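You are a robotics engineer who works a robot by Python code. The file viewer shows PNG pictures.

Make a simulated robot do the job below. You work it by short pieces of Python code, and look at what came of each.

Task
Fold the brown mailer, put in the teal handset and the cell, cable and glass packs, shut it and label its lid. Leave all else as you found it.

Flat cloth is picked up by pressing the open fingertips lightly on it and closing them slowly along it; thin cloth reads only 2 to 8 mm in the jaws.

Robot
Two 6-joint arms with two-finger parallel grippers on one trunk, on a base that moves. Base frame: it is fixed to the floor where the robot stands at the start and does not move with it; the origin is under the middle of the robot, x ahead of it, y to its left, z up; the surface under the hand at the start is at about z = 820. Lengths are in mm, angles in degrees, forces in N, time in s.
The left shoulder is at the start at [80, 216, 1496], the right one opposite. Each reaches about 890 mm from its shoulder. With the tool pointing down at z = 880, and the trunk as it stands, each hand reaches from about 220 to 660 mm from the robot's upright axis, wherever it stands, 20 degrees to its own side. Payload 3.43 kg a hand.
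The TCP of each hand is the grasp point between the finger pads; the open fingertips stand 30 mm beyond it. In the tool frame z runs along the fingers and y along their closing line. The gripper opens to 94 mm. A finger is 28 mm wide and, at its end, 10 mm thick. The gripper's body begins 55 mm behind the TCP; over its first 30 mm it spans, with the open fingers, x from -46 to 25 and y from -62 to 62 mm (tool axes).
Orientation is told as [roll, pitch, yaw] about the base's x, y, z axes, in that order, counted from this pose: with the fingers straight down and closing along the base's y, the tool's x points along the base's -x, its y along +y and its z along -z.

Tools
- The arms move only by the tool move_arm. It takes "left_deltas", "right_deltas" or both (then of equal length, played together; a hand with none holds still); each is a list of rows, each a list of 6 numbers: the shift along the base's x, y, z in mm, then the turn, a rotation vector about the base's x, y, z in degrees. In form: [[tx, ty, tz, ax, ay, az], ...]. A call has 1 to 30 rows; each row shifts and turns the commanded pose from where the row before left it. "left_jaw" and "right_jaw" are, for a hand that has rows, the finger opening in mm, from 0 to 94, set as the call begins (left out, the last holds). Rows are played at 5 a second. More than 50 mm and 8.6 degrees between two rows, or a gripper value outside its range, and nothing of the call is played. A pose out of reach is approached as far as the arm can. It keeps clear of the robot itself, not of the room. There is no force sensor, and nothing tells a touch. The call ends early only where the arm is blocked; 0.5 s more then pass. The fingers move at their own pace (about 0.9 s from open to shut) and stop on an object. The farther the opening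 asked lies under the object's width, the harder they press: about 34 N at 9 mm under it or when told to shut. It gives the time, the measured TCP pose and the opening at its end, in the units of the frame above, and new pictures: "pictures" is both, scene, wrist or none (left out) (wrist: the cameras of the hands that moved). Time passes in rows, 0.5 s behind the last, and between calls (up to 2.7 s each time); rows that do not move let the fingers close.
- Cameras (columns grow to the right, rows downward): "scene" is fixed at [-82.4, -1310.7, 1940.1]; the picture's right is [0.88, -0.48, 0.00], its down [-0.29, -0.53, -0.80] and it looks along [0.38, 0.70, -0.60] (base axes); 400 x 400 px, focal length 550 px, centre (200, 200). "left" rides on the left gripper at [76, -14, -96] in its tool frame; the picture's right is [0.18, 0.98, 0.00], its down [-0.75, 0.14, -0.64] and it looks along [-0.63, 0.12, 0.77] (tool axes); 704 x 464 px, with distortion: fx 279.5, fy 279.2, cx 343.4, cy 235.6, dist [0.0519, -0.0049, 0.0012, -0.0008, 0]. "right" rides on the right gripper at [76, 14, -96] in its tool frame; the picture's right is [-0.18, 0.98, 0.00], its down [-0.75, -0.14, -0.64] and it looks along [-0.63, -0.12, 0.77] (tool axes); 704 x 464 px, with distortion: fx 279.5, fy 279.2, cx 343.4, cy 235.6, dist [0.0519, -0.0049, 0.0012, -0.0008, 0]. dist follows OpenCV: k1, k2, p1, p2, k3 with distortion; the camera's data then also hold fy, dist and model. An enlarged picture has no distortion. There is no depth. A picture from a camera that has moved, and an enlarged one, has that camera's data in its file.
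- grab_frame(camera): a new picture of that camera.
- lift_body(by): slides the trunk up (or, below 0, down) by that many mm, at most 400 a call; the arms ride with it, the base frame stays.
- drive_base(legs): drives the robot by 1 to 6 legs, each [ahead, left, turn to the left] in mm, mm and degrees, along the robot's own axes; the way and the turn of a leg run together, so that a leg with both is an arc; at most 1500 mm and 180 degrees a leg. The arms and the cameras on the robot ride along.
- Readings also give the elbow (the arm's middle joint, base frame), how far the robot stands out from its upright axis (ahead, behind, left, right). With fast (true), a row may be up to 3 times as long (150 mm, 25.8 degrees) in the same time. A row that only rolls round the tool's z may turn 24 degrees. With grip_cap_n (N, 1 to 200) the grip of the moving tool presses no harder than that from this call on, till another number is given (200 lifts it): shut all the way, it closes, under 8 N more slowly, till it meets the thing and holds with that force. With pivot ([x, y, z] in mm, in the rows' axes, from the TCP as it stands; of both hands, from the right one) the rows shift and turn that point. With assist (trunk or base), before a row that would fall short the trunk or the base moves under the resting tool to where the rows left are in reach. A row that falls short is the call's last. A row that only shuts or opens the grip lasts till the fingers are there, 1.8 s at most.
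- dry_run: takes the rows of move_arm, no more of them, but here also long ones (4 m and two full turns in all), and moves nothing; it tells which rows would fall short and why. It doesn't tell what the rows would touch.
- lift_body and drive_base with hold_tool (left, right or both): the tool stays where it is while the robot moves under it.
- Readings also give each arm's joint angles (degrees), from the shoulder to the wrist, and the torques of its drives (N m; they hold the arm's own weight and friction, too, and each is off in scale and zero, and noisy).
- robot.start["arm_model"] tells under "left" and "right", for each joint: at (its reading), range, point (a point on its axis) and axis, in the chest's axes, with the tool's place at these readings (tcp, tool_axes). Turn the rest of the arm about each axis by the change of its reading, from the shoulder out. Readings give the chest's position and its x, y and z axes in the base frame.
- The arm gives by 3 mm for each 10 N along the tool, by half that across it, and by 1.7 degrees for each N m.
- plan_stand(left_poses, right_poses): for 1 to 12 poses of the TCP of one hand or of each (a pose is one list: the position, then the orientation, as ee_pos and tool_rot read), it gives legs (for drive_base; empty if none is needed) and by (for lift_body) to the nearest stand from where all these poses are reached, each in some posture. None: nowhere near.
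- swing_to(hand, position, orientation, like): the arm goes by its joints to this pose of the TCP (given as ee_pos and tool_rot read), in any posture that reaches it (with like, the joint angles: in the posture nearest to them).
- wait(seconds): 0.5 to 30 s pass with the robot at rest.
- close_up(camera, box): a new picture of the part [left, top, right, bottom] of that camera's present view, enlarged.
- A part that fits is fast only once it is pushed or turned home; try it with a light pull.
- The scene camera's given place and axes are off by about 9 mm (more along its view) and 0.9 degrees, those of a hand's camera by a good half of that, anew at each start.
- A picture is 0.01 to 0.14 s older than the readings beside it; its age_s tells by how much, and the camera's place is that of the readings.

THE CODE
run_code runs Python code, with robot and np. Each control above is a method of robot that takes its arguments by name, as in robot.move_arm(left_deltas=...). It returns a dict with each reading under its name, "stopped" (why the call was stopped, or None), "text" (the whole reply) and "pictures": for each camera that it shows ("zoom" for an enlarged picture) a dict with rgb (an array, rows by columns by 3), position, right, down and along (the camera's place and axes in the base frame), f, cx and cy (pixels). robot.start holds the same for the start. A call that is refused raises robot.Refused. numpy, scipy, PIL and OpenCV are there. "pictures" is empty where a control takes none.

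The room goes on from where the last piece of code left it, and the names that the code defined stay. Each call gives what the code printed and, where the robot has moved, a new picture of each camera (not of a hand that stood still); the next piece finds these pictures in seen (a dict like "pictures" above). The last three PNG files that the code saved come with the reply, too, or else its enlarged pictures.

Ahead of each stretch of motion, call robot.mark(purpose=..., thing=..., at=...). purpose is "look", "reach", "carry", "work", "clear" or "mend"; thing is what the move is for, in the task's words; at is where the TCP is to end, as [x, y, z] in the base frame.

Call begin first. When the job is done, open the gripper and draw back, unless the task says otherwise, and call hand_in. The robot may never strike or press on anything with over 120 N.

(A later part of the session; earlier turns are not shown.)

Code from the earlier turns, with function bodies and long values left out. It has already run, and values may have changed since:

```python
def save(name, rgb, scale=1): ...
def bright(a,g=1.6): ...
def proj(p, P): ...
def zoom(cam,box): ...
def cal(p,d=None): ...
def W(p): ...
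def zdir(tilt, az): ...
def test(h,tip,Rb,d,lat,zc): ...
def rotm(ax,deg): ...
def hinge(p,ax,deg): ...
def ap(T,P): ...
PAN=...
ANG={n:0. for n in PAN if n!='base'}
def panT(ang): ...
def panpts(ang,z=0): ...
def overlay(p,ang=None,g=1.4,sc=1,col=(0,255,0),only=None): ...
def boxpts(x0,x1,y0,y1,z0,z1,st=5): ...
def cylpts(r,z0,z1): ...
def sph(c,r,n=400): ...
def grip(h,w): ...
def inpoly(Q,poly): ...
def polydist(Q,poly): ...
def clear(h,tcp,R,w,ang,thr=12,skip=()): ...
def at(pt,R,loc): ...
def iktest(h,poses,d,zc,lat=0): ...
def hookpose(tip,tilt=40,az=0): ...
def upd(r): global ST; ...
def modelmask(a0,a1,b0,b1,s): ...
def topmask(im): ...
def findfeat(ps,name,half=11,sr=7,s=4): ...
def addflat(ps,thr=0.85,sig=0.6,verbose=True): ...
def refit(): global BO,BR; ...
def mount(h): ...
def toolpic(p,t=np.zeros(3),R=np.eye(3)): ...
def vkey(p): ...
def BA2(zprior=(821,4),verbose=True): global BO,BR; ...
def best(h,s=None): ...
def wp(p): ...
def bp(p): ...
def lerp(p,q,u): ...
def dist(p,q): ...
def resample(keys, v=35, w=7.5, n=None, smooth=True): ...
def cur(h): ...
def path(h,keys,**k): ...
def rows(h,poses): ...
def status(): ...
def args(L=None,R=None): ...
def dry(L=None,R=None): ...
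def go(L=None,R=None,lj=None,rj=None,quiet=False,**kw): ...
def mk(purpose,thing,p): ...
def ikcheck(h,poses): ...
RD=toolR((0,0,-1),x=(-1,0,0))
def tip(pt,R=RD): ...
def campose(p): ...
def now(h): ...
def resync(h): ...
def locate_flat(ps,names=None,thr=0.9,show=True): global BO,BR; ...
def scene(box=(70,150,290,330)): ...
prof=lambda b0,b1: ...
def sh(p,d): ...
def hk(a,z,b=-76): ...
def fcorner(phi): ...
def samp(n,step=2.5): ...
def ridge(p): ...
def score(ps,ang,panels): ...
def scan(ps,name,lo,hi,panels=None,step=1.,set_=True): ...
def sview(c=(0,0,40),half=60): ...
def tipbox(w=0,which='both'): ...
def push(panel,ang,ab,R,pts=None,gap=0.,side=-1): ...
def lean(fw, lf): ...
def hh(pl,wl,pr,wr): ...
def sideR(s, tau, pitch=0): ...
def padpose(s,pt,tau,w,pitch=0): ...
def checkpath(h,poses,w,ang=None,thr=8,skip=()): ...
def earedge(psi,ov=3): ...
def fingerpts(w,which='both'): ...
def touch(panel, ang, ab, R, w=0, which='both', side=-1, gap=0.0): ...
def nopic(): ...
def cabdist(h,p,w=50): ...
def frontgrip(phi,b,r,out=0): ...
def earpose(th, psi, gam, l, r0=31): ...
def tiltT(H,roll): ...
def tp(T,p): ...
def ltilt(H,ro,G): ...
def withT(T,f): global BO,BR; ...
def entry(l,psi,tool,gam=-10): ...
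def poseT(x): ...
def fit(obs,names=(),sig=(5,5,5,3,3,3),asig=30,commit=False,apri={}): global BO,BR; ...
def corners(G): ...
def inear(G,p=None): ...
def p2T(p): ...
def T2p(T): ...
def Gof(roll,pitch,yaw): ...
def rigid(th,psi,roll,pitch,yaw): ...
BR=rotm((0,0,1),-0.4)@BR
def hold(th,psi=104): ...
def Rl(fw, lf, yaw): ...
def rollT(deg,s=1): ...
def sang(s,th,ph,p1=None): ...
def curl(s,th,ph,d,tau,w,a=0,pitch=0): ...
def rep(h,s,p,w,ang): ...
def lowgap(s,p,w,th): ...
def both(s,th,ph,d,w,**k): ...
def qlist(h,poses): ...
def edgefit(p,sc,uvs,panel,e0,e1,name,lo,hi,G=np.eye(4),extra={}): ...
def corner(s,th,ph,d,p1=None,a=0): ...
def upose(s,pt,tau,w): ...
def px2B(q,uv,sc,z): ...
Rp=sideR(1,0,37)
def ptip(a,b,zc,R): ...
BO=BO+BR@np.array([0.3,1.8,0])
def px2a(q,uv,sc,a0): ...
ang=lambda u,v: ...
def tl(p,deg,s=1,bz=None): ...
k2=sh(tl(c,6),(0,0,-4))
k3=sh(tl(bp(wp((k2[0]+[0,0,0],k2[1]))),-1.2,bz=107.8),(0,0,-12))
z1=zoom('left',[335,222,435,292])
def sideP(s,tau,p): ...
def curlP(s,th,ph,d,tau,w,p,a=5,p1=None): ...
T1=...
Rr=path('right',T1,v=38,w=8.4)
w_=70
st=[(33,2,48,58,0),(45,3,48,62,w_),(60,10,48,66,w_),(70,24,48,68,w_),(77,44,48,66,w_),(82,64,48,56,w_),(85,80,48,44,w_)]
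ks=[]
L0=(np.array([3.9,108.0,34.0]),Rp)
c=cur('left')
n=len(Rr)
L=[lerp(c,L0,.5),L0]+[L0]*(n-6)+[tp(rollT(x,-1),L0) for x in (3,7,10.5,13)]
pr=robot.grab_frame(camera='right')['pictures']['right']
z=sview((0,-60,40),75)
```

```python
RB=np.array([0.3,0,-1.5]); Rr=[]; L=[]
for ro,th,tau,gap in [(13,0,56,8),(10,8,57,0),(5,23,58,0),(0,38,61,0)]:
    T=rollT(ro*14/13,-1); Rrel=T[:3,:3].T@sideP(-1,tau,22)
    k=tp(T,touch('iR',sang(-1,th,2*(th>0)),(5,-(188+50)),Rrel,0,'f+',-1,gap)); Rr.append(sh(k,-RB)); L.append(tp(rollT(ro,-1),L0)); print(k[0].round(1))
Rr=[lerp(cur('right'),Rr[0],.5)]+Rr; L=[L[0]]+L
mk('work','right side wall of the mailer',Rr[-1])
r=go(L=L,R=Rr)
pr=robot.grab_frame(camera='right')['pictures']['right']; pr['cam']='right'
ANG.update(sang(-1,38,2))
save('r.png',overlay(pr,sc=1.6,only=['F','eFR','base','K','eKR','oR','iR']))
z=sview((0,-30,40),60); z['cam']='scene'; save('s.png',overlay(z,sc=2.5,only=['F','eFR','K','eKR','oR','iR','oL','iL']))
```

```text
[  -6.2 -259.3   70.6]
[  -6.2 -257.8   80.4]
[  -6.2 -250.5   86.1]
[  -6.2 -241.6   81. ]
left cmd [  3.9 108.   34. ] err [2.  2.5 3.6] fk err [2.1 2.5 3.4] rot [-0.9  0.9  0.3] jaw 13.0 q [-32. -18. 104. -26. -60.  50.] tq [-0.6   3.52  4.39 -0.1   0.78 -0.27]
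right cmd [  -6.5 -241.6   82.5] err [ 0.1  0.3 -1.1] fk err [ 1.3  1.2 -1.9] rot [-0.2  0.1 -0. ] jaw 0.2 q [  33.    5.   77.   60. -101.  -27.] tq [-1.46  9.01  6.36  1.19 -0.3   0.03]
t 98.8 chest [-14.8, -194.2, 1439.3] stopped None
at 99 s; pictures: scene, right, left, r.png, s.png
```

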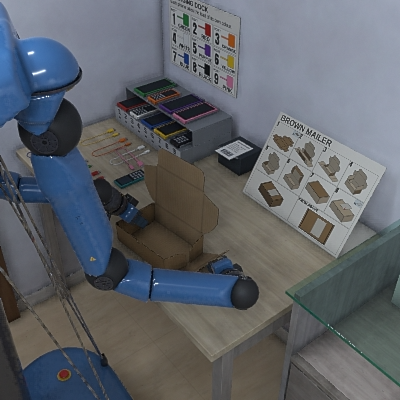

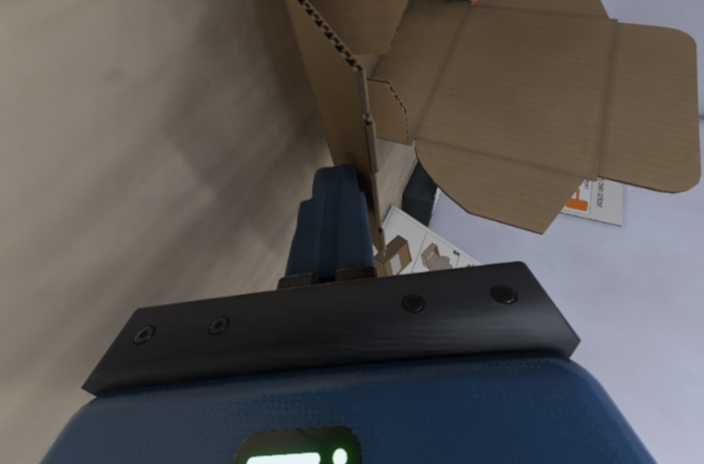

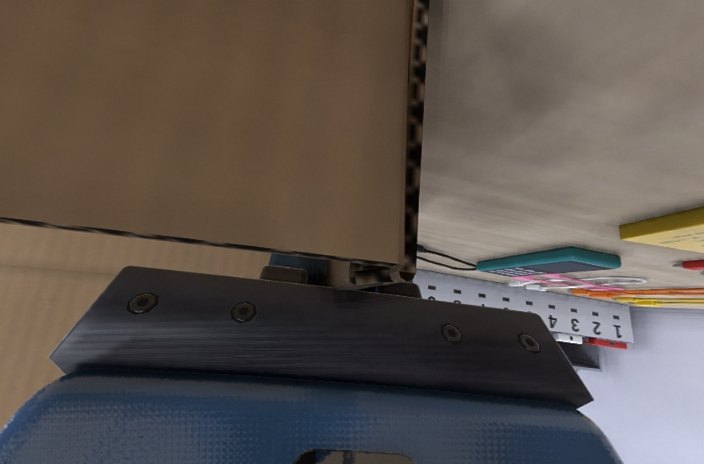

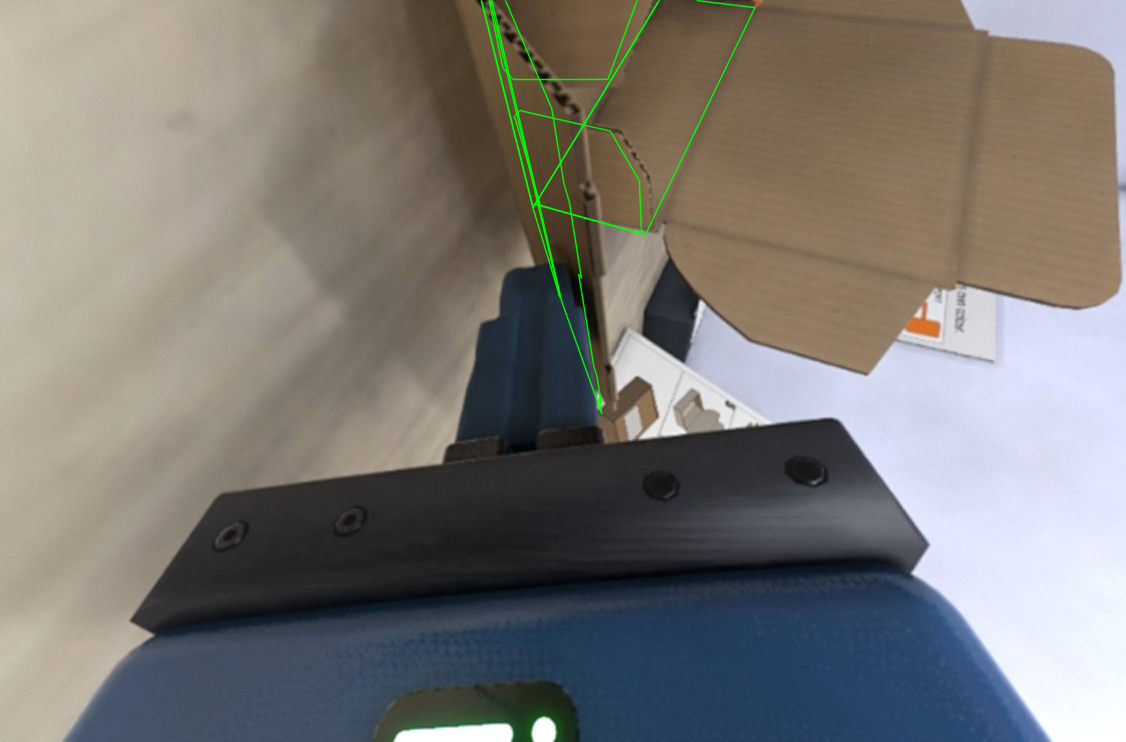

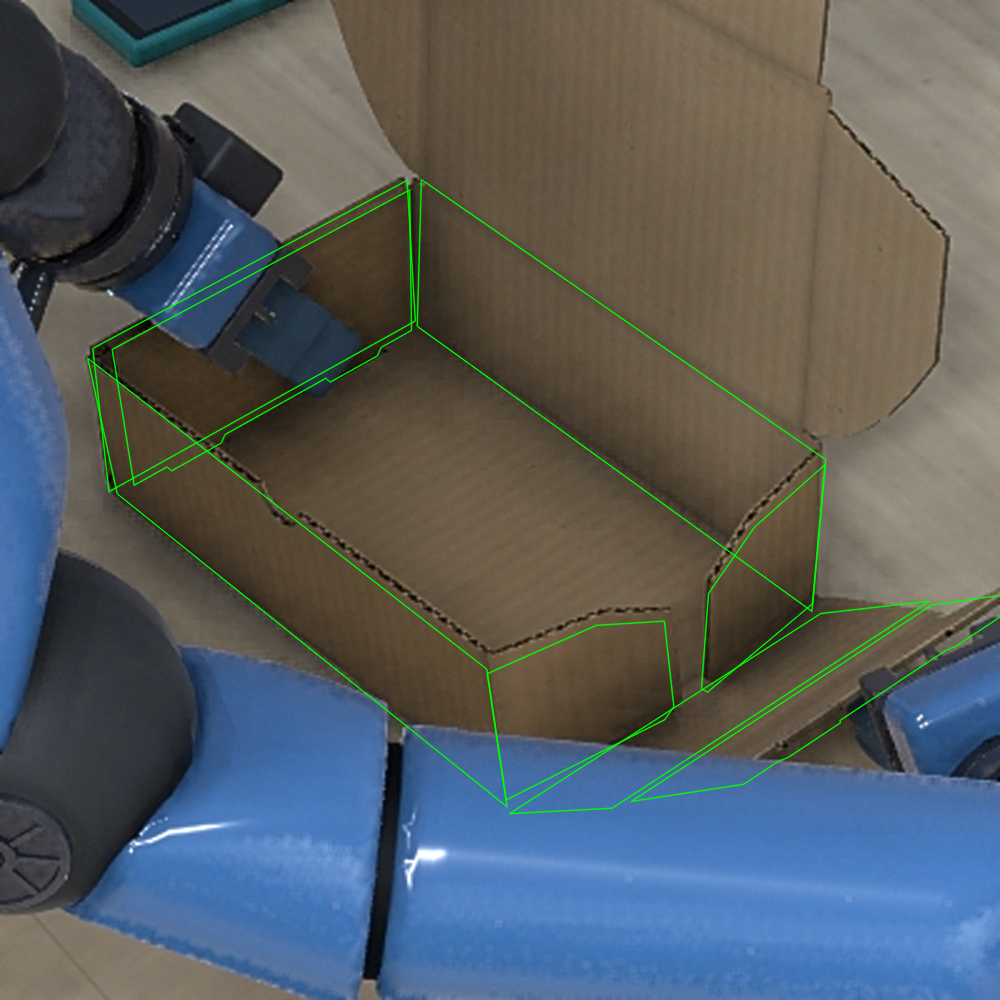

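```python
obs=[(z,2.5,(492,652),'F',(-139.7,-110.3)),(z,2.5,(822,445),'K',(139.7,-110.3)),(z,2.5,(669,608),'eFR',(-121.5,-177.5)),(z,2.5,(709,581),'eKR',(121.5,-177.5)),(z,2.5,(609,610),'eFR',(-135,-152)),
     (z,2.5,(92,356),'F',(-139.7,110.3)),(z,2.5,(418,178),'K',(139.7,110.3)),(z,2.5,(110,491),'oL',(-73,113.3)),(z,2.5,(824,597),'oR',(73,-113.3)),(z,2.5,(946,235),'fR',(252,-161.3)),(z,2.5,(937,360),'fR',(201.5,-161.3)),
     (pr,1.6,(658,231),'K',(139.7,-110.3)),(pr,1.6,(621,130),'eKR',(121.5,-177.5)),(pr,1.6,(578,111),'iR',(-66,-254.3)),(pr,1.6,(592,193),'iR',(-49,-257.3)),(pr,1.6,(600,273),'iR',(-26,-257.3)),(pr,1.6,(866,373),'fR',(252,-161.3)),(pr,1.6,(751,341),'fR',(201.5,-161.3)),(pr,1.6,(988,31),'lid',(279.5,102.3)),(pr,1.6,(955,290),'lid',(279.5,-102.3))]
G=fit(obs,['oR','iR','K','F','eFR','eKR','lid'],sig=(5,5,3,3,1,2))
for p_ in [(-71.5,-113,-2),(71.5,-113,-2),(-71.5,113,-2),(71.5,113,-2)]: print(p_,ap(G,p_).round(1))
```

```text
pose [ 1.9  0.7  1.7 -1.6 -0.5  0.3] {'oR': 24.8, 'iR': 26.7, 'K': 86.1, 'F': 87.2, 'eFR': 77.7, 'eKR': 78.6, 'lid': -1.6} res [0.8 1.1 0.7 0.8 2.2 0.4 1.3 1.1 0.3 0.4 0.8 1.5 0.7 0.7 1.1 0.4 2.1 0.7 0.2 0.9]
(-71.5, -113, -2) [ -68.9 -112.7    2.2]
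(71.5, -113, -2) [  74.1 -111.9    3.4]
(-71.5, 113, -2) [-70.2 113.2  -4. ]
(71.5, 113, -2) [ 72.8 114.   -2.7]
at 99 s; pictures: none, as the robot has not moved
```

```python
act=bp(now('right'))
Pf=ap(np.linalg.inv(G@panT(ANG)['iR']),fingerpts(0,'f+')@act[1].T+act[0]); m=Pf[:,1]>-254.3; i=np.argmax(np.where(m,Pf[:,2],-99)); print('contact',Pf[i].round(1),'d',-Pf[i,1]-188)
print('tip centre',ap(np.linalg.inv(G@panT(ANG)['iR']),act[0]+act[1]@[0,5,30]).round(1))
BO=BO+BR@np.array([1.7,0.5,0]); BR=rotm((0,0,1),0.3)@BR
w_=66; ks=[]
for th,ph,d,tau in [(36,30,48,64),(50,33,47,68),(62,39,46,70),(72,50,45,65),(79,64,45,56),(84,78,45,45)]:
    p=curlP(-1,th,ph,d,tau,w_,22); ks.append(p); print(round(lowgap(-1,p,w_,th),1),cabdist('right',p,w_),end=' '); rep('right',-1,p,w_,sang(-1,th,ph))
print(cur('right')[0],cur('left')[0])
```

```text
right now [  -5.4 -240.3   81.6] err [ 1.2  1.3 -0.9] rot [-0.03 -0.    0.05]
contact [  -9.6 -234.1   -0.9] d 46.112517650137164
tip centre [   3.3 -236.7   -7.8]
99 53.9 {'oR': 36, 'sR': 15, 'iR': 15} tcp [  -6. -241.   63.] lo [-231.   21.] r 119 up [-202.   80.] {'f+/iR': -0.0}
99 67.3 {'oR': 50, 'sR': 16, 'iR': 16} tcp [  -6. -213.   78.] lo [-200.   37.] r 95 up [-175.   98.] {'f+/iR': 0.0}
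22.5 87.3 {'oR': 62, 'sR': 20, 'iR': 20} tcp [  -6. -183.   86.] lo [-169.   45.] r 72 up [-146.  107.] {'f+/iR': -0.0}
10.7 113.9 {'oR': 72, 'sR': 25, 'iR': 25} tcp [  -6. -157.   89.] lo [-146.   48.] r 58 up [-118.  108.] {'f+/iR': 0.0}
4.9 146.2 {'oR': 79, 'sR': 32, 'iR': 32} tcp [  -6. -137.   89.] lo [-132.   46.] r 51 up [-95. 101.] {'f-/eFR': 2.4, 'f-/eKR': 8.5, 'f-/oR': 4.9, 'f+/iR': 0.0}
4.4 184.6 {'oR': 84, 'sR': 39, 'iR': 39} tcp [  -6. -123.   87.] lo [-127.   44.] r 47 up [-80.  90.] {'f-/eFR': -0.1, 'f-/eKR': 3.2, 'f-/oR': 4.4, 'f+/iR': 0.0}
[  -9.50565393 -242.04250889   82.53773415] [  2.76283595 107.4870073   34.        ]
at 99 s; pictures: none, as the robot has not moved
```

```python
RB=np.array([0.5,0.5,-1.0]); kk=[sh(k,-RB) for k in ks]
Rr=resample([cur('right'),kk[1]],n=3)+resample(kk[1:],v=20,w=6)
c=cur('left'); L1=tp(rollT(-1.8,-1),c); L=[lerp(c,L1,.5),L1]
ikcheck('right',Rr); mk('work','right side wall of the mailer',Rr[-1])
r=go(L=L,R=Rr,rj=w_)
pr=robot.grab_frame(camera='right')['pictures']['right']; pr['cam']='right'
ANG.update(sang(-1,84,78)); ANG.update({'eFR':86,'eKR':86})
save('r.png',overlay(pr,sc=1.6,only=['F','eFR','base','K','eKR','oR','iR']))
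z=sview((0,-80,50),42); z['cam']='scene'; save('s.png',overlay(z,sc=2.5,only=['F','K','oR','iR']))
```

```text
right 10 rows; least margin (np.float64(13.9), 0, array([  33.,    4.,   76.,   62., -101.,  -27.])) max joint step 5.2 end [ 11.  -9. 100.  49. -84. -13.]
left cmd [  2.8 106.4  33.8] err [2.3 1.9 3.6] fk err [2.  2.5 3.2] rot [-1.   1.   0.3] jaw 13.0 q [-33. -17. 103. -28. -61.  50.] tq [-0.93  1.5   2.47 -0.09  0.31 -0.18]
right cmd [  -6.7 -123.6   87.5] err [ 3.7 -0.4 -0.3] fk err [ 3.   0.4 -0.3] rot [-0.3  0.2  0.1] jaw 66.2 q [ 11.  -8. 100.  48. -83. -13.] tq [-0.88  4.92  6.02  0.74  0.01 -0.04]
t 101.2 chest [-15.6, -194.2, 1439.4] stopped None
at 101 s; pictures: scene, right, r.png, s.png
```

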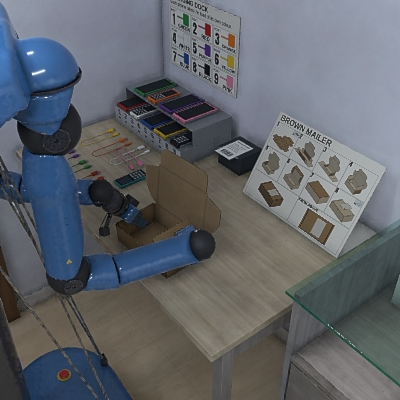

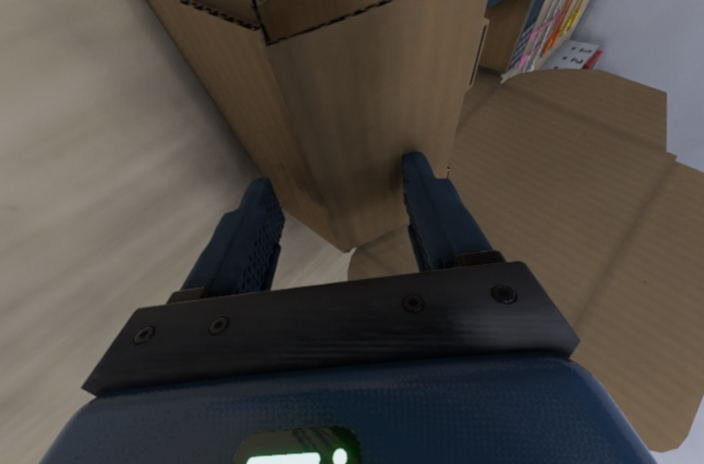

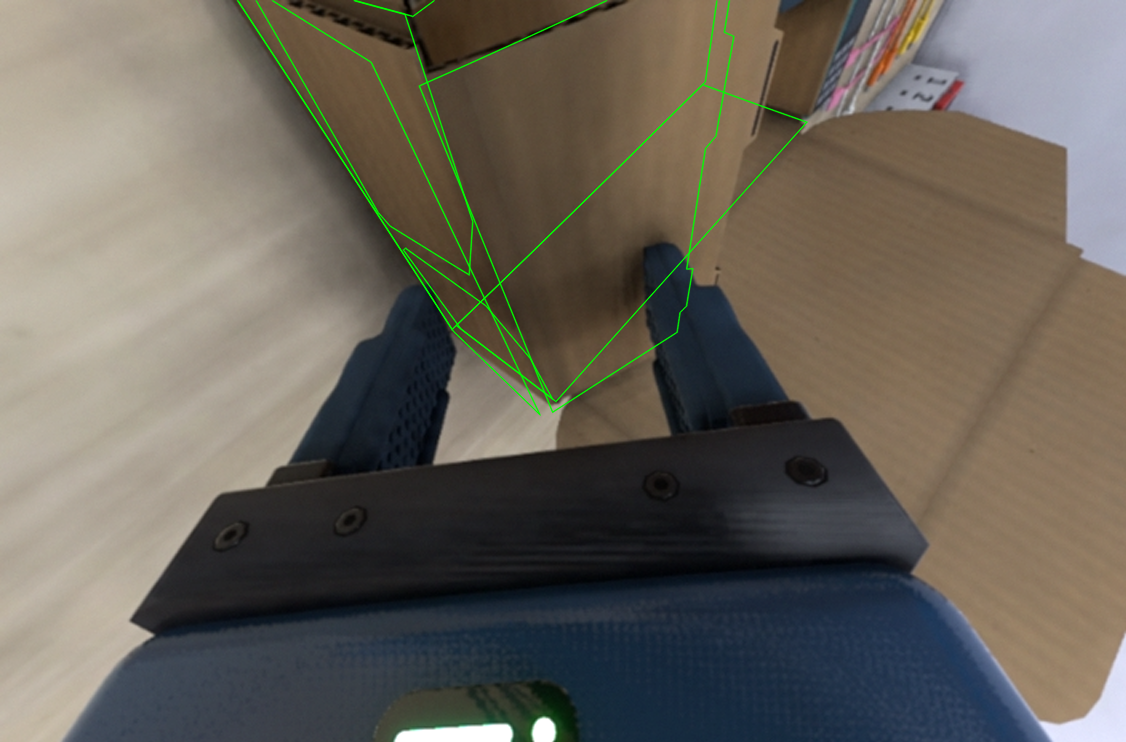

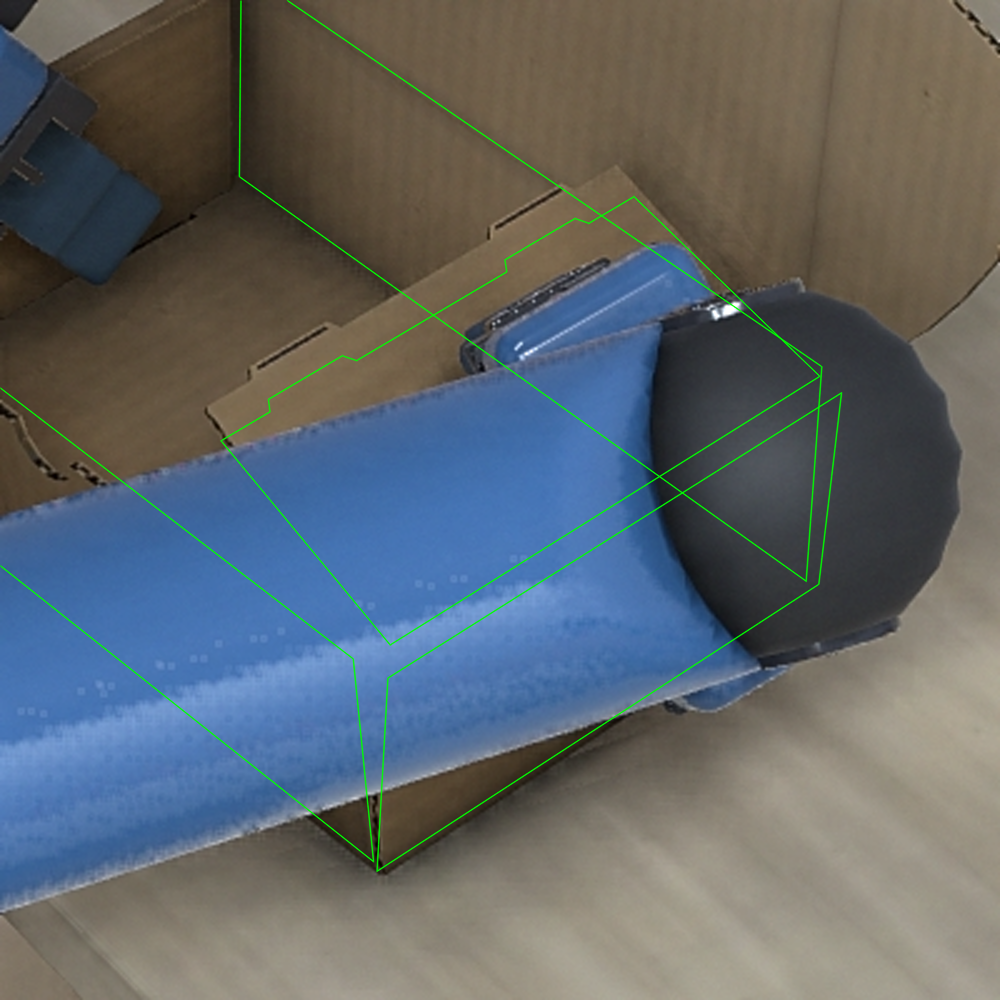

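```python
z1=zoom('right',[215,0,315,66]); z1['cam']='right'; save('l.png',bright(z1['rgb'],1.9),1.6)
z2=zoom('right',[315,225,375,265]); z2['cam']='right'; save('r.png',bright(z2['rgb'],1.9),1.4)
obs=[(pr,1.6,(428,71),'iR',(-69,-188,-2)),(pr,1.6,(414,48),'oR',(-73,-181.5,-2)),(pr,1.6,(783,33),'iR',(-49,-257.3,-2)),(pr,1.6,(757,139),'iR',(-26,-257.3,-2)),(pr,1.6,(806,127),'K',(139.7,110.3)),
     (z,2.5,(206,409),'iR',(-66,-254.3,-2)),(z,2.5,(617,166),'iR',(66,-254.3,-2)),(z,2.5,(381,873),'oR',(-73,-113.3,-2)),(z,2.5,(236,187),'base',(71.5,107,0))]
G=fit(obs,['oR','sR','iR'],sig=(2,2,1,.5,.5,.7))
act=bp(now('right'))
for which in ('f+',):
    Pf=ap(np.linalg.inv(G@panT(ANG)['iR']),fingerpts(66,which)@act[1].T+act[0]); i=np.argmax(Pf[:,2]); print('contact',Pf[i].round(1),'d',-Pf[i,1]-188,fingerpts(66,which)[i])
```

```text
pose [-0.9 -1.5  0.7 -0.1  0.4  0.2] {'oR': 91.4, 'sR': 23.3, 'iR': 41.9} res [5.7 2.3 0.5 1.1 3.9 1.2 1.3 0.3 3. ]
right now [  -2.8 -123.    89. ] err [3.9 0.6 1.5] rot [-0.27  0.08  0.09]
contact [  -4.5 -225.2   -1. ] d 37.22694038300773 [14. 33. 30.]
at 101 s; pictures: l.png, r.png
```

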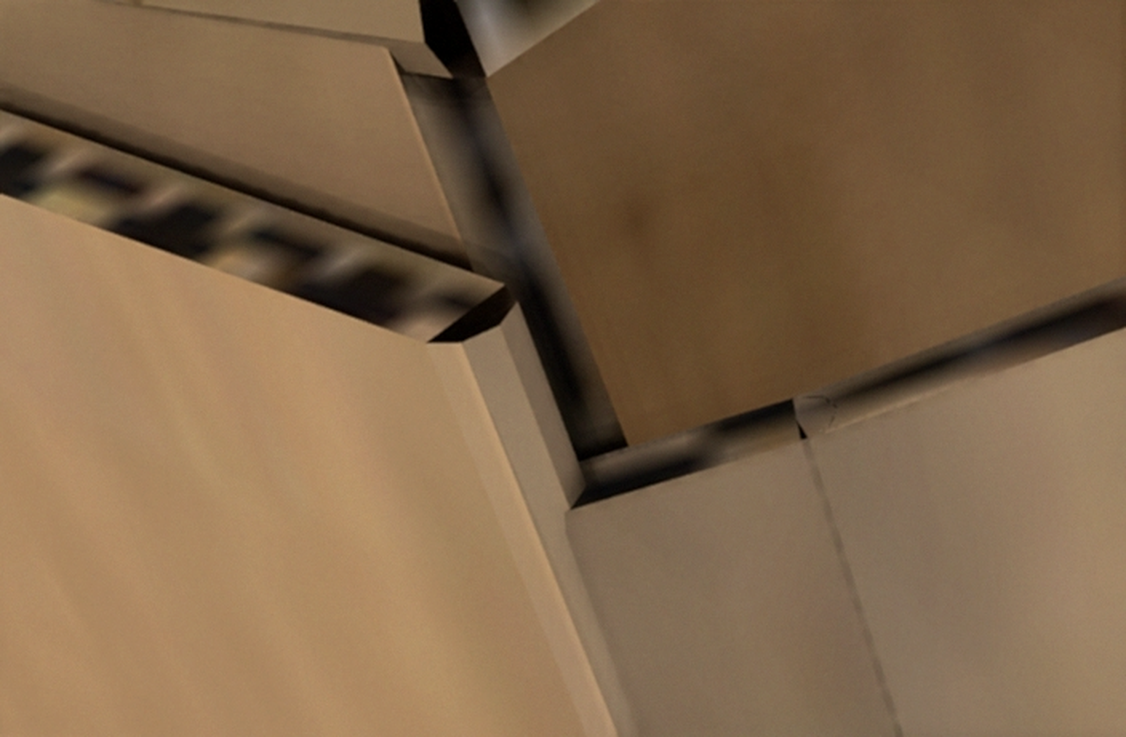

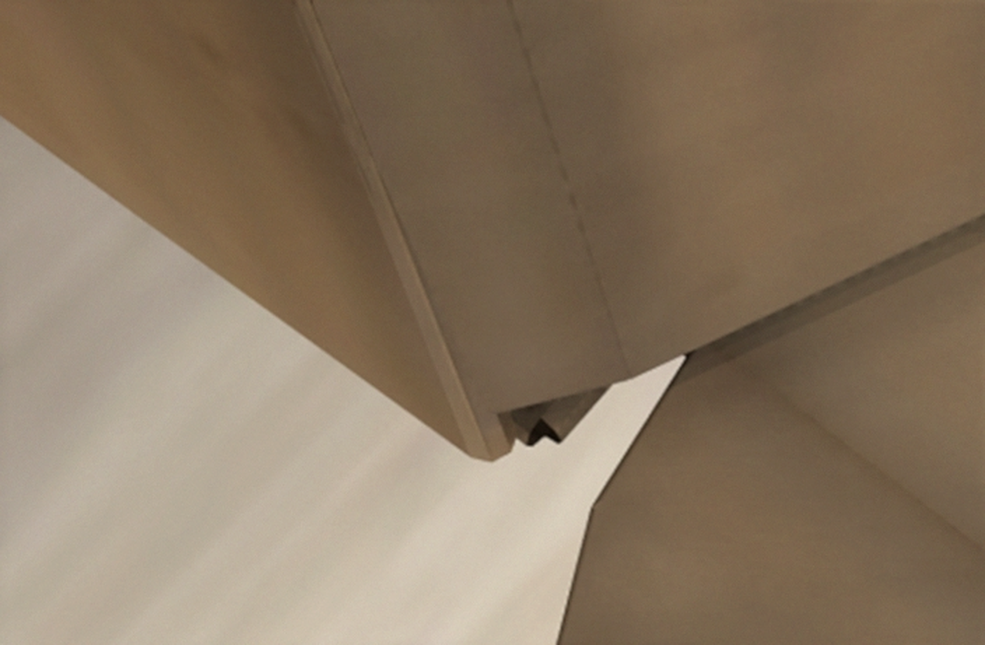

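```python
ANG.update(sang(-1,90,66,62))
obs=[(z1,1.6,(428,343),'oR',(-73,-181.5,-2)),(z1,1.6,(570,510),'sR',(-69,-181.5,-2)),(z1,1.6,(804,438),'iR',(-69,-188,-2)),(z2,1.4,(470,457),'oR',(73,-181.5,-2)),(z2,1.4,(498,412),'sR',(69,-181.5,-2)),(z2,1.4,(630,378),'iR',(69,-188,-2)),
     (z2,1.4,(543,432),'K',(139.7,-110.3)),(z1,1.6,(455,45),'F',(-139.7,-110.3)),(pr,1.6,(783,33),'iR',(-49,-257.3,-2)),(pr,1.6,(757,139),'iR',(-26,-257.3,-2)),
     (z,2.5,(206,409),'iR',(-66,-254.3,-2)),(z,2.5,(617,166),'iR',(66,-254.3,-2)),(z,2.5,(381,873),'oR',(-73,-113.3,-2))]
G=fit(obs,['oR','sR','iR','F','K'],sig=(2,2,1,.5,.5,.7))
print(edgefit(z1,1.6,[(450,85),(603,450)],'eFR',(-137.5,-110.3),(-135,-152),'eFR',70,130,G))
Pf=ap(np.linalg.inv(G@panT(ANG)['iR']),fingerpts(66,'f+')@act[1].T+act[0]); i=np.argmax(Pf[:,2]); print('contact',Pf[i].round(1),'d',-Pf[i,1]-188,fingerpts(66,'f+')[i])
print((act[0]+act[1]@[13,33,30]).round(1),(act[0]+act[1]@[13,-33,30]).round(1))
```

```text
pose [ 0.  -0.3  0.3 -0.2  0.2  0.3] {'oR': 90.3, 'sR': 54.1, 'iR': 10.4, 'F': 85.1, 'K': 84.6} res [0.1 1.1 0.3 0.4 0.8 0.2 0.1 0.1 0.1 1.5 1.6 1.5 0.7]
(np.float64(11.49983887890648), np.float64(95.5))
contact [  -5.3 -223.8   -3.1] d 35.80290393043006 [14. 33. 30.]
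[ -3.7 -76.6  89. ] [  -3.7 -123.4   42.6]
at 101 s; pictures: none, as the robot has not moved
```

```python
def uposeP(s,pt,tau,w,p): R=sideP(s,tau,p); return at(pt,R,(13,-s*w/2,30)),R
RB=np.array([3.3,0.3,0.3]); w_=45
seq=[(88,68,56,39,23,57,-3.5),(87.5,72,58,32,25,47,-2),(88,80,64,25,27,45,0),(88,90,72,18,29,45,2),(88,100,78,12,31,45,4),(88,110,80,7,33,45,6),(88,119,80,3,35,45,8)]
Rr=[]
for th,ph,p1,tau,p_,w,a_ in seq:
    k=uposeP(-1,corner(-1,th,ph,35.5,p1,a_),tau,w,p_); Rr.append(sh(k,-RB)); print(round(lowgap(-1,k,45,th),1),end=' '); rep('right',-1,k,w,{**sang(-1,th,ph,p1),'eFR':89,'eKR':89})
print([round(dist(a_,b_)[1],1) for a_,b_ in zip([cur('right')]+Rr,Rr)]); ikcheck('right',Rr); dry(R=Rr)
```

```text
1.6 {'oR': 88, 'sR': 56, 'iR': 12, 'eFR': 89, 'eKR': 89} tcp [  -3. -121.   94.] lo [-126.   54.] r 57 up [-82.  90.] {'f-/oR': 6.4, 'f+/iR': -0.4}
-0.1 {'oR': 88, 'sR': 58, 'iR': 14, 'eFR': 89, 'eKR': 89} tcp [  -3. -115.   99.] lo [-121.   64.] r 65 up [-81.  89.] {'f-/eFR': 8.6, 'f-/oR': 0.7, 'f-/sR': 4.5, 'f+/iR': -0.4}
-0.4 {'oR': 88, 'sR': 64, 'iR': 16, 'eFR': 89, 'eKR': 89} tcp [  -2. -110.   99.] lo [-119.   65.] r 66 up [-78.  84.] {'f-/eKR': 8.9, 'f-/oR': -0.4, 'f-/sR': 2.7, 'f+/iR': -0.4}
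0.4 {'oR': 88, 'sR': 72, 'iR': 18, 'eFR': 89, 'eKR': 89} tcp [  -1. -106.   96.] lo [-119.   64.] r 65 up [-76.  78.] {'f-/eKR': 7.5, 'f-/oR': 0.4, 'f-/sR': 3.1, 'f+/iR': -0.5}
1.7 {'oR': 88, 'sR': 78, 'iR': 22, 'eFR': 89, 'eKR': 89} tcp [  -0. -103.   92.] lo [-119.   62.] r 63 up [-75.  71.] {'f-/eKR': 6.8, 'f-/oR': 1.7, 'f-/sR': 3.8, 'f+/iR': -0.5}
3.7 {'oR': 88, 'sR': 80, 'iR': 30, 'eFR': 89, 'eKR': 89} tcp [   1. -102.   88.] lo [-121.   60.] r 61 up [-76.  66.] {'f-/eKR': 7.7, 'f-/oR': 3.7, 'f-/sR': 4.9, 'f+/iR': -0.5}
6.0 {'oR': 88, 'sR': 80, 'iR': 39, 'eFR': 89, 'eKR': 89} tcp [   1. -101.   84.] lo [-123.   58.] r 60 up [-78.  61.] {'f-/oR': 6.0, 'f-/sR': 6.3, 'f+/iR': -0.5}
[np.float64(6.1), np.float64(7.3), np.float64(7.3), np.float64(7.3), np.float64(6.3), np.float64(5.4), np.float64(4.5)]
right 7 rows; least margin (np.float64(33.4), 4, array([-12., -16., 114.,   9., -66.,   5.])) max joint step 9.0 end [-19. -17. 112.  -4. -60.  12.]
every row is in reach
at 101 s; pictures: scene
```

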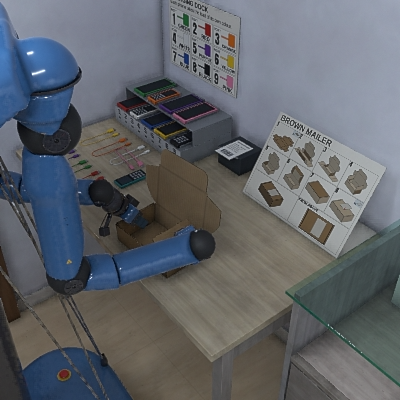

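```python
w_=47; Rr=[]
for th,ph,p1,tau,p_,w,a_ in seq:
    Rr.append(sh(uposeP(-1,corner(-1,th,ph,35.5,p1,a_),tau,max(w,w_),p_),-RB))
mk('work','right inner wall of the mailer',Rr[-1])
r=go(R=Rr,rj=w_)
pr=robot.grab_frame(camera='right')['pictures']['right']; pr['cam']='right'
ANG.update(sang(-1,88,119,80))
save('r.png',overlay(pr,sc=1.6,only=['F','base','K','oR','sR','iR']))
U=proj(cal(pr),np.array([W((-69,-110,68))]))[0]; print(U)
z1=zoom('right',[int(U[0]-45),max(0,int(U[1]-30)),int(U[0]+45),int(U[1]+30)]); z1['cam']='right'; save('l.png',bright(z1['rgb'],1.8),1.6)
z=sview((0,-80,50),42); z['cam']='scene'; save('s.png',overlay(z,sc=2.5,only=['F','K','oR','iR']))
```

```text
left cmd [  2.8 106.4  33.8] err [2.1 2.1 3.6] fk err [1.6 2.8 3.7] rot [-1.   0.8  0.5] jaw 13.0 q [-34. -17. 103. -28. -62.  50.] tq [-1.13  0.84  3.07 -0.2   0.24 -0.18]
right cmd [  -1.9 -102.7   83.7] err [1.8 1.6 2.3] fk err [1.6 1.4 1.7] rot [-0.2 -0.1  0.1] jaw 47.1 q [-19. -17. 112.  -4. -60.  12.] tq [-0.1   2.86  5.27 -0.46  0.63 -0.04]
t 103.0 chest [-16.6, -193.6, 1439.9] stopped None
[231.14600126  74.28139129]
at 103 s; pictures: scene, right, r.png, l.png, s.png
```

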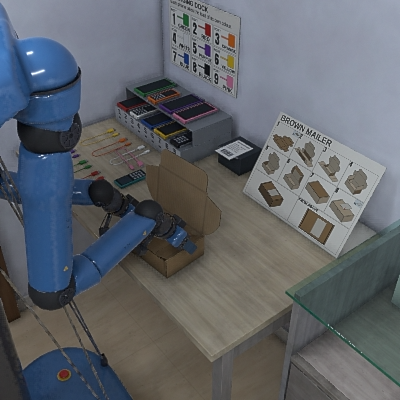

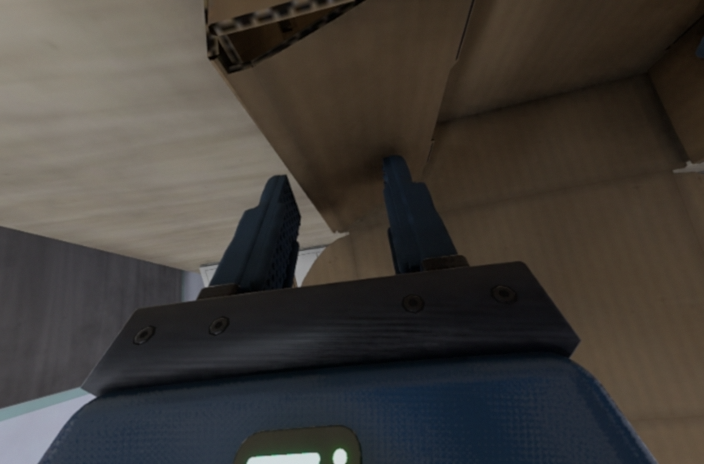

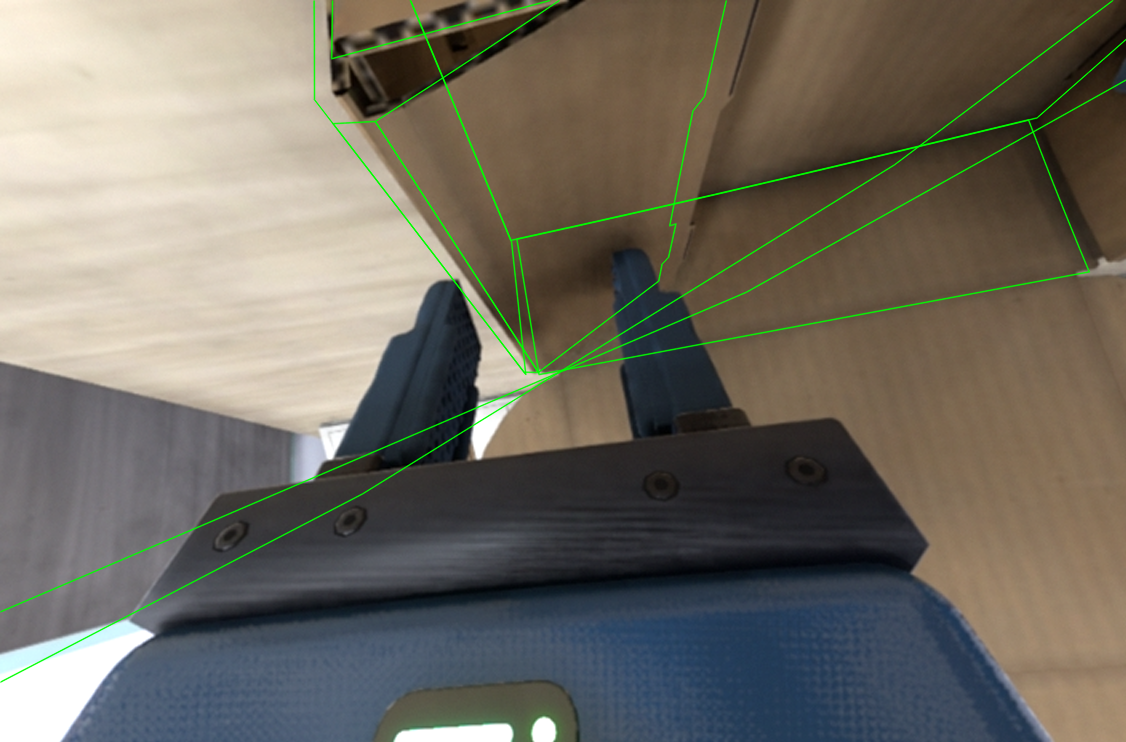

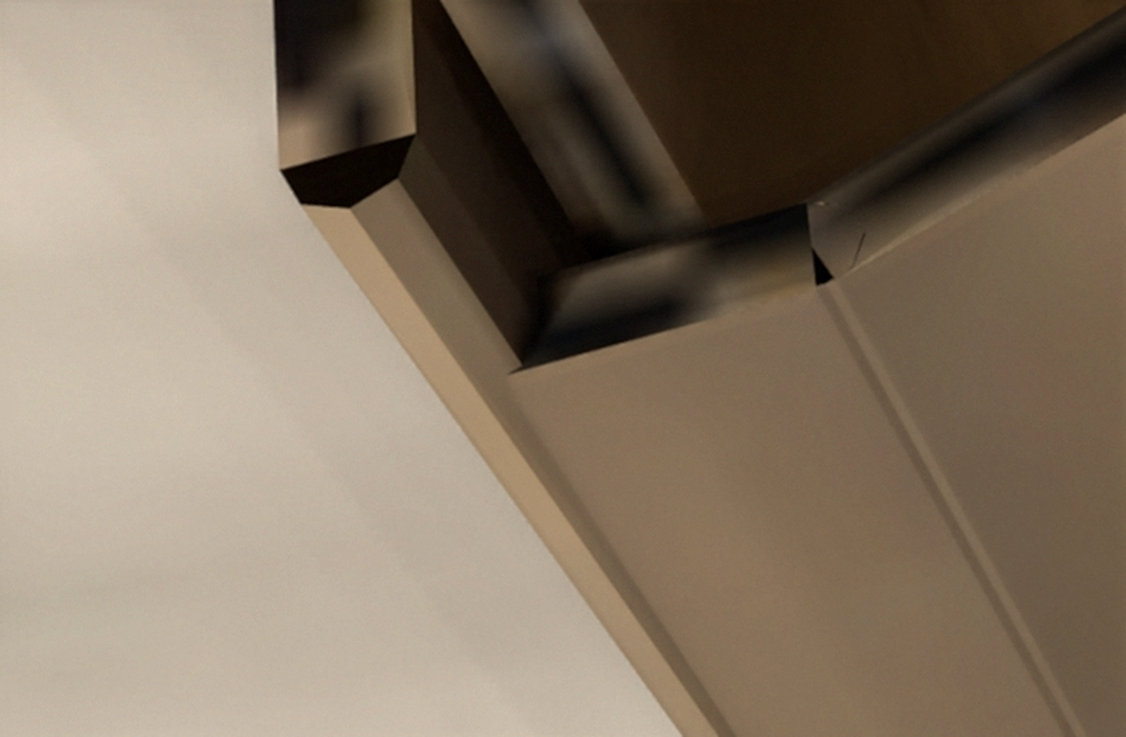

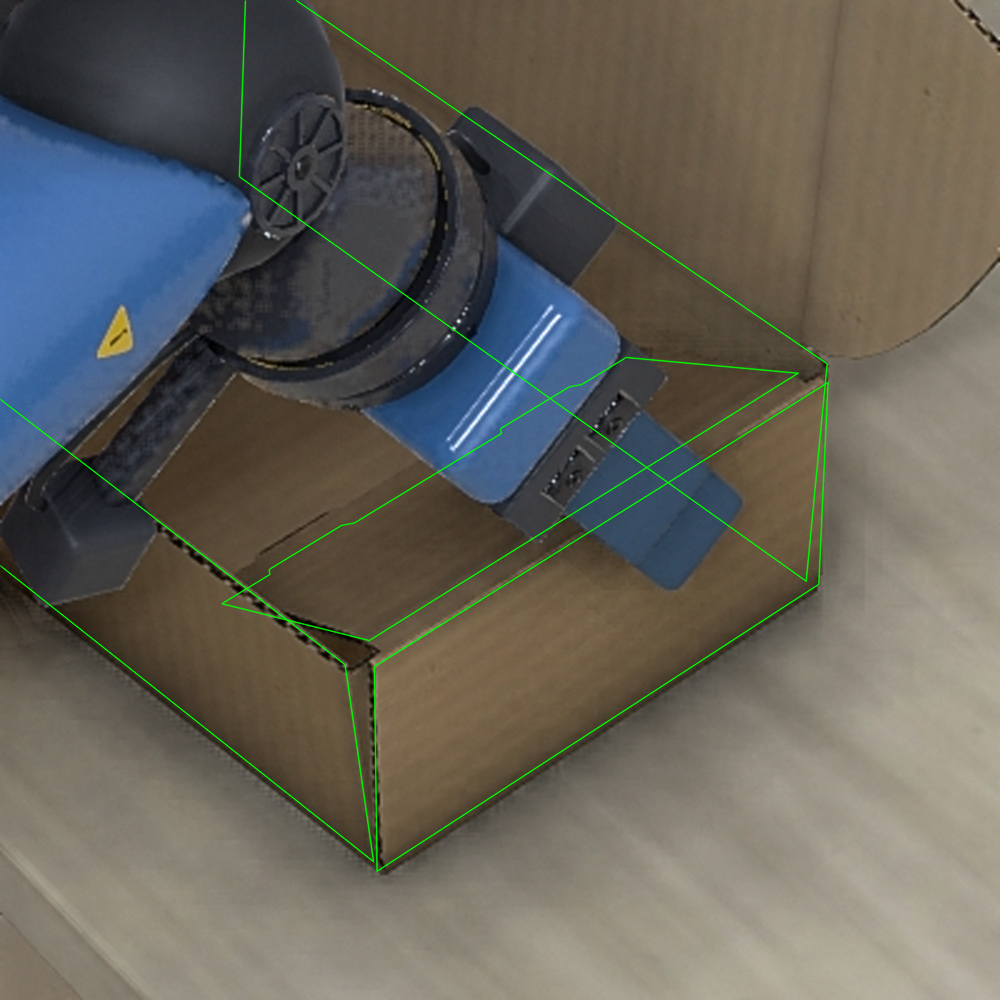

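```python
RBb=1.2
def wallpose(s,a,b,zc,tilt): 
    k=ptip(a,b,zc,Rp); return tp(hinge((0,b,69),(1,0,0),s*tilt),k)
bb=-110.2-RBb
Rr=[wallpose(-1,14,bb-0.5,41,-1),wallpose(-1,15,bb-0.5,33,0),wallpose(-1,16,bb,31,0),wallpose(-1,18,bb,22,1.5),wallpose(-1,20,bb,14,3.5),wallpose(-1,20,bb,11,5),wallpose(-1,20,bb,5,5),wallpose(-1,20,bb,-1.5,5)]
for k in Rr: print(k[0].round(1),(k[0]+k[1]@[13,0,30]).round(1))
print(cur('right')[0],(cur('right')[0]+cur('right')[1]@[13,0,30]).round(1),clear('right',*sh(Rr[-1],(0,0,6)),14,{**ANG,**sang(-1,90,180,88)},thr=20,skip=('oR','sR','iR','eFR','eKR')))
mk('work','right inner wall of the mailer',Rr[-1])
r=go(R=Rr,rj=13)
pr=robot.grab_frame(camera='right')['pictures']['right']; pr['cam']='right'
ANG.update(sang(-1,90,180,85))
U=proj(cal(pr),np.array([W((-69,-110,68))]))[0]; print(U)
z1=zoom('right',[int(U[0]-50),max(0,int(U[1]-40)),int(U[0]+50),int(U[1]+30)]); z1['cam']='right'; save('l.png',bright(z1['rgb'],1.8),1.6)
z=sview((0,0,40),55); z['cam']='scene'; save('s.png',bright(z['rgb'],1.5),2.5)
```

```text
[  -4.1 -112.    73.4] [   3.6 -111.4   41.6]
[  -3.1 -111.9   65.4] [   4.6 -111.9   33.6]
[  -2.1 -111.4   63.4] [   5.6 -111.4   31.6]
[  -0.1 -111.8   54.4] [   7.6 -112.6   22.6]
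[   1.9 -112.8   46.4] [   9.6 -114.7   14.7]
[   1.9 -113.6   43.5] [   9.6 -116.4   11.8]
[   1.9 -114.2   37.5] [   9.6 -116.9    5.8]
[   1.9 -114.7   31. ] [   9.6 -117.5   -0.6]
[  -1.85831651 -102.68163412   83.74148676] [   4.7 -101.    51.8] {'f-/table': 7.4, 'f+/table': 5.3, 'body/F': 16.5}
t: 105.1
left_ee_pos: [377.8, -45.8, 861.0]
left_tool_rot: [0.9, -36.0, 15.3]
left_gripper_width: 13.0
left_joint angles: [-33.1, -16.6, 0.0, 103.3, -27.2, -61.7, 49.8]
left_joint torques: [-1.89, 3.92, -0.22, 4.27, 0.95, 0.69, -0.28]
left_elbow: [-21.0, 59.9, 1079.8]
right_ee_pos: [431.3, -255.3, 885.2]
right_tool_rot: [-2.5, -39.3, 19.0]
right_gripper_width: 18.0
right_joint angles: [-20.4, -17.5, 0.0, 107.1, -9.9, -51.2, 12.6]
right_joint torques: [-2.38, 1.95, 0.81, 4.59, 0.58, 0.34, -0.3]
right_elbow: [23.8, -433.0, 1083.0]
right joints allow a turn about the tool's z of: [150.0, -180.0]
trunk travel left (down, up): [-772.0, 68.0]
robot x, y, heading: [-11.7, -193.4, 6.6]
stands out: [470.0, 362.0, 340.0, 318.0]
chest position: [-15.6, -195.0, 1440.3]
chest axes: [[0.9933, 0.1159, -0.0004], [-0.1159, 0.9933, 0.0005], [0.0005, -0.0005, 1.0]]
stopped in row 8 (right hand): the arm was blocked; the commanded pose is now the measured one
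left cmd [  2.8 106.4  33.8] err [7.4 0.9 4.6] fk err [4.4 1.  5.1] rot [-1.1  1.   0.5] jaw 13.0 q [-33. -17. 103. -27. -62.  50.] tq [-1.89  3.92  4.27  0.95  0.69 -0.28]
right cmd [   5.8 -108.6   62.6] err [-0.6 -0.3 -0. ] fk err [-0.7 -0.4  0.8] rot [0.  0.1 0. ] jaw 18.0 q [-20. -18. 107. -10. -51.  13.] tq [-2.38  1.95  4.59  0.58  0.34 -0.3 ]
t 105.1 chest [-15.6, -195.0, 1440.3] stopped stopped in row 8 (right hand): the arm was blocked; the commanded pose is now the measured one
Traceback (most recent call last):
  File "code117", line 9, in <module>
    r=go(R=Rr,rj=13)
  File "code17", line 103, in go
    status(); raise RuntimeError('stopped: '+str(r['stopped']))
              ^^^^^^^^^^^^^^^^^^^^^^^^^^^^^^^^^^^^^^^^^^^^^^^^^
RuntimeError: stopped: stopped in row 8 (right hand): the arm was blocked; the commanded pose is now the measured one
at 105 s; pictures: scene, right, left
```

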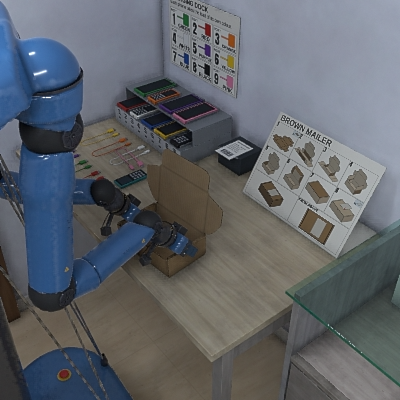

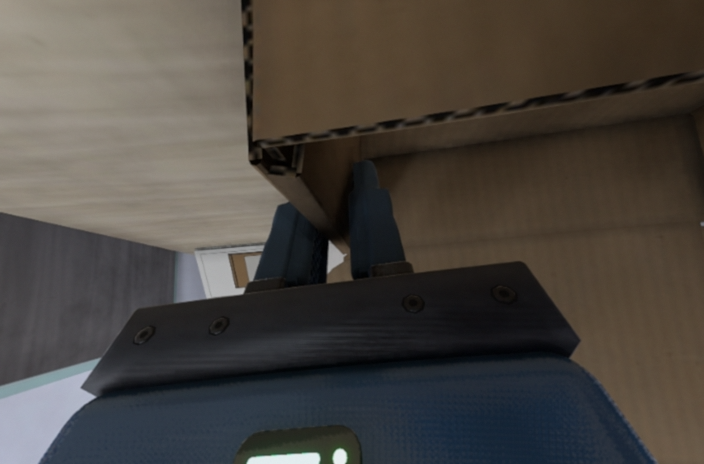

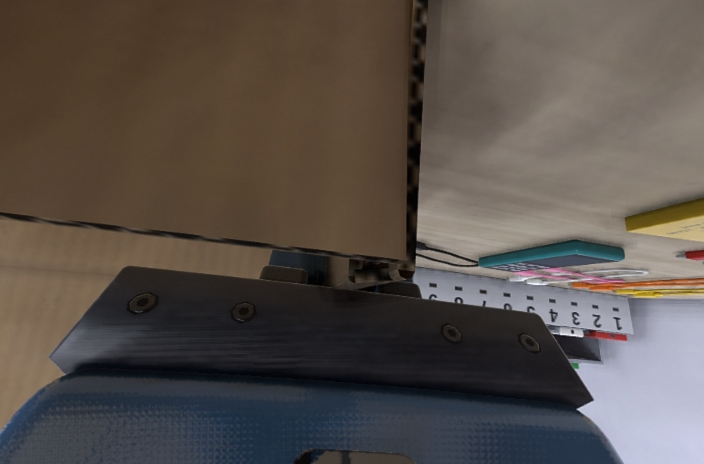

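```python
pr=robot.grab_frame(camera='right')['pictures']['right']; pr['cam']='right'
z1=zoom('right',[235,120,335,190]); z1['cam']='right'; save('l.png',bright(z1['rgb'],2.0),1.6)
z2=zoom('right',[290,125,410,215]); z2['cam']='right'; save('r.png',bright(z2['rgb'],2.2),1.6)
z=sview((0,-30,40),55); z['cam']='scene'; save('s.png',overlay(z,sc=2.5,only=['F','K','oR','oL']))
now('left');now('right')
```

```text
left now [  9.8 108.2  37. ] err [7.  1.8 3.2] rot [-0.99  1.15  0.51]
right now [   7.  -107.9   61.8] err [ 1.2  0.7 -0.8] rot [-0.05 -0.11  0.07]
at 105 s; pictures: l.png, r.png, s.png
```

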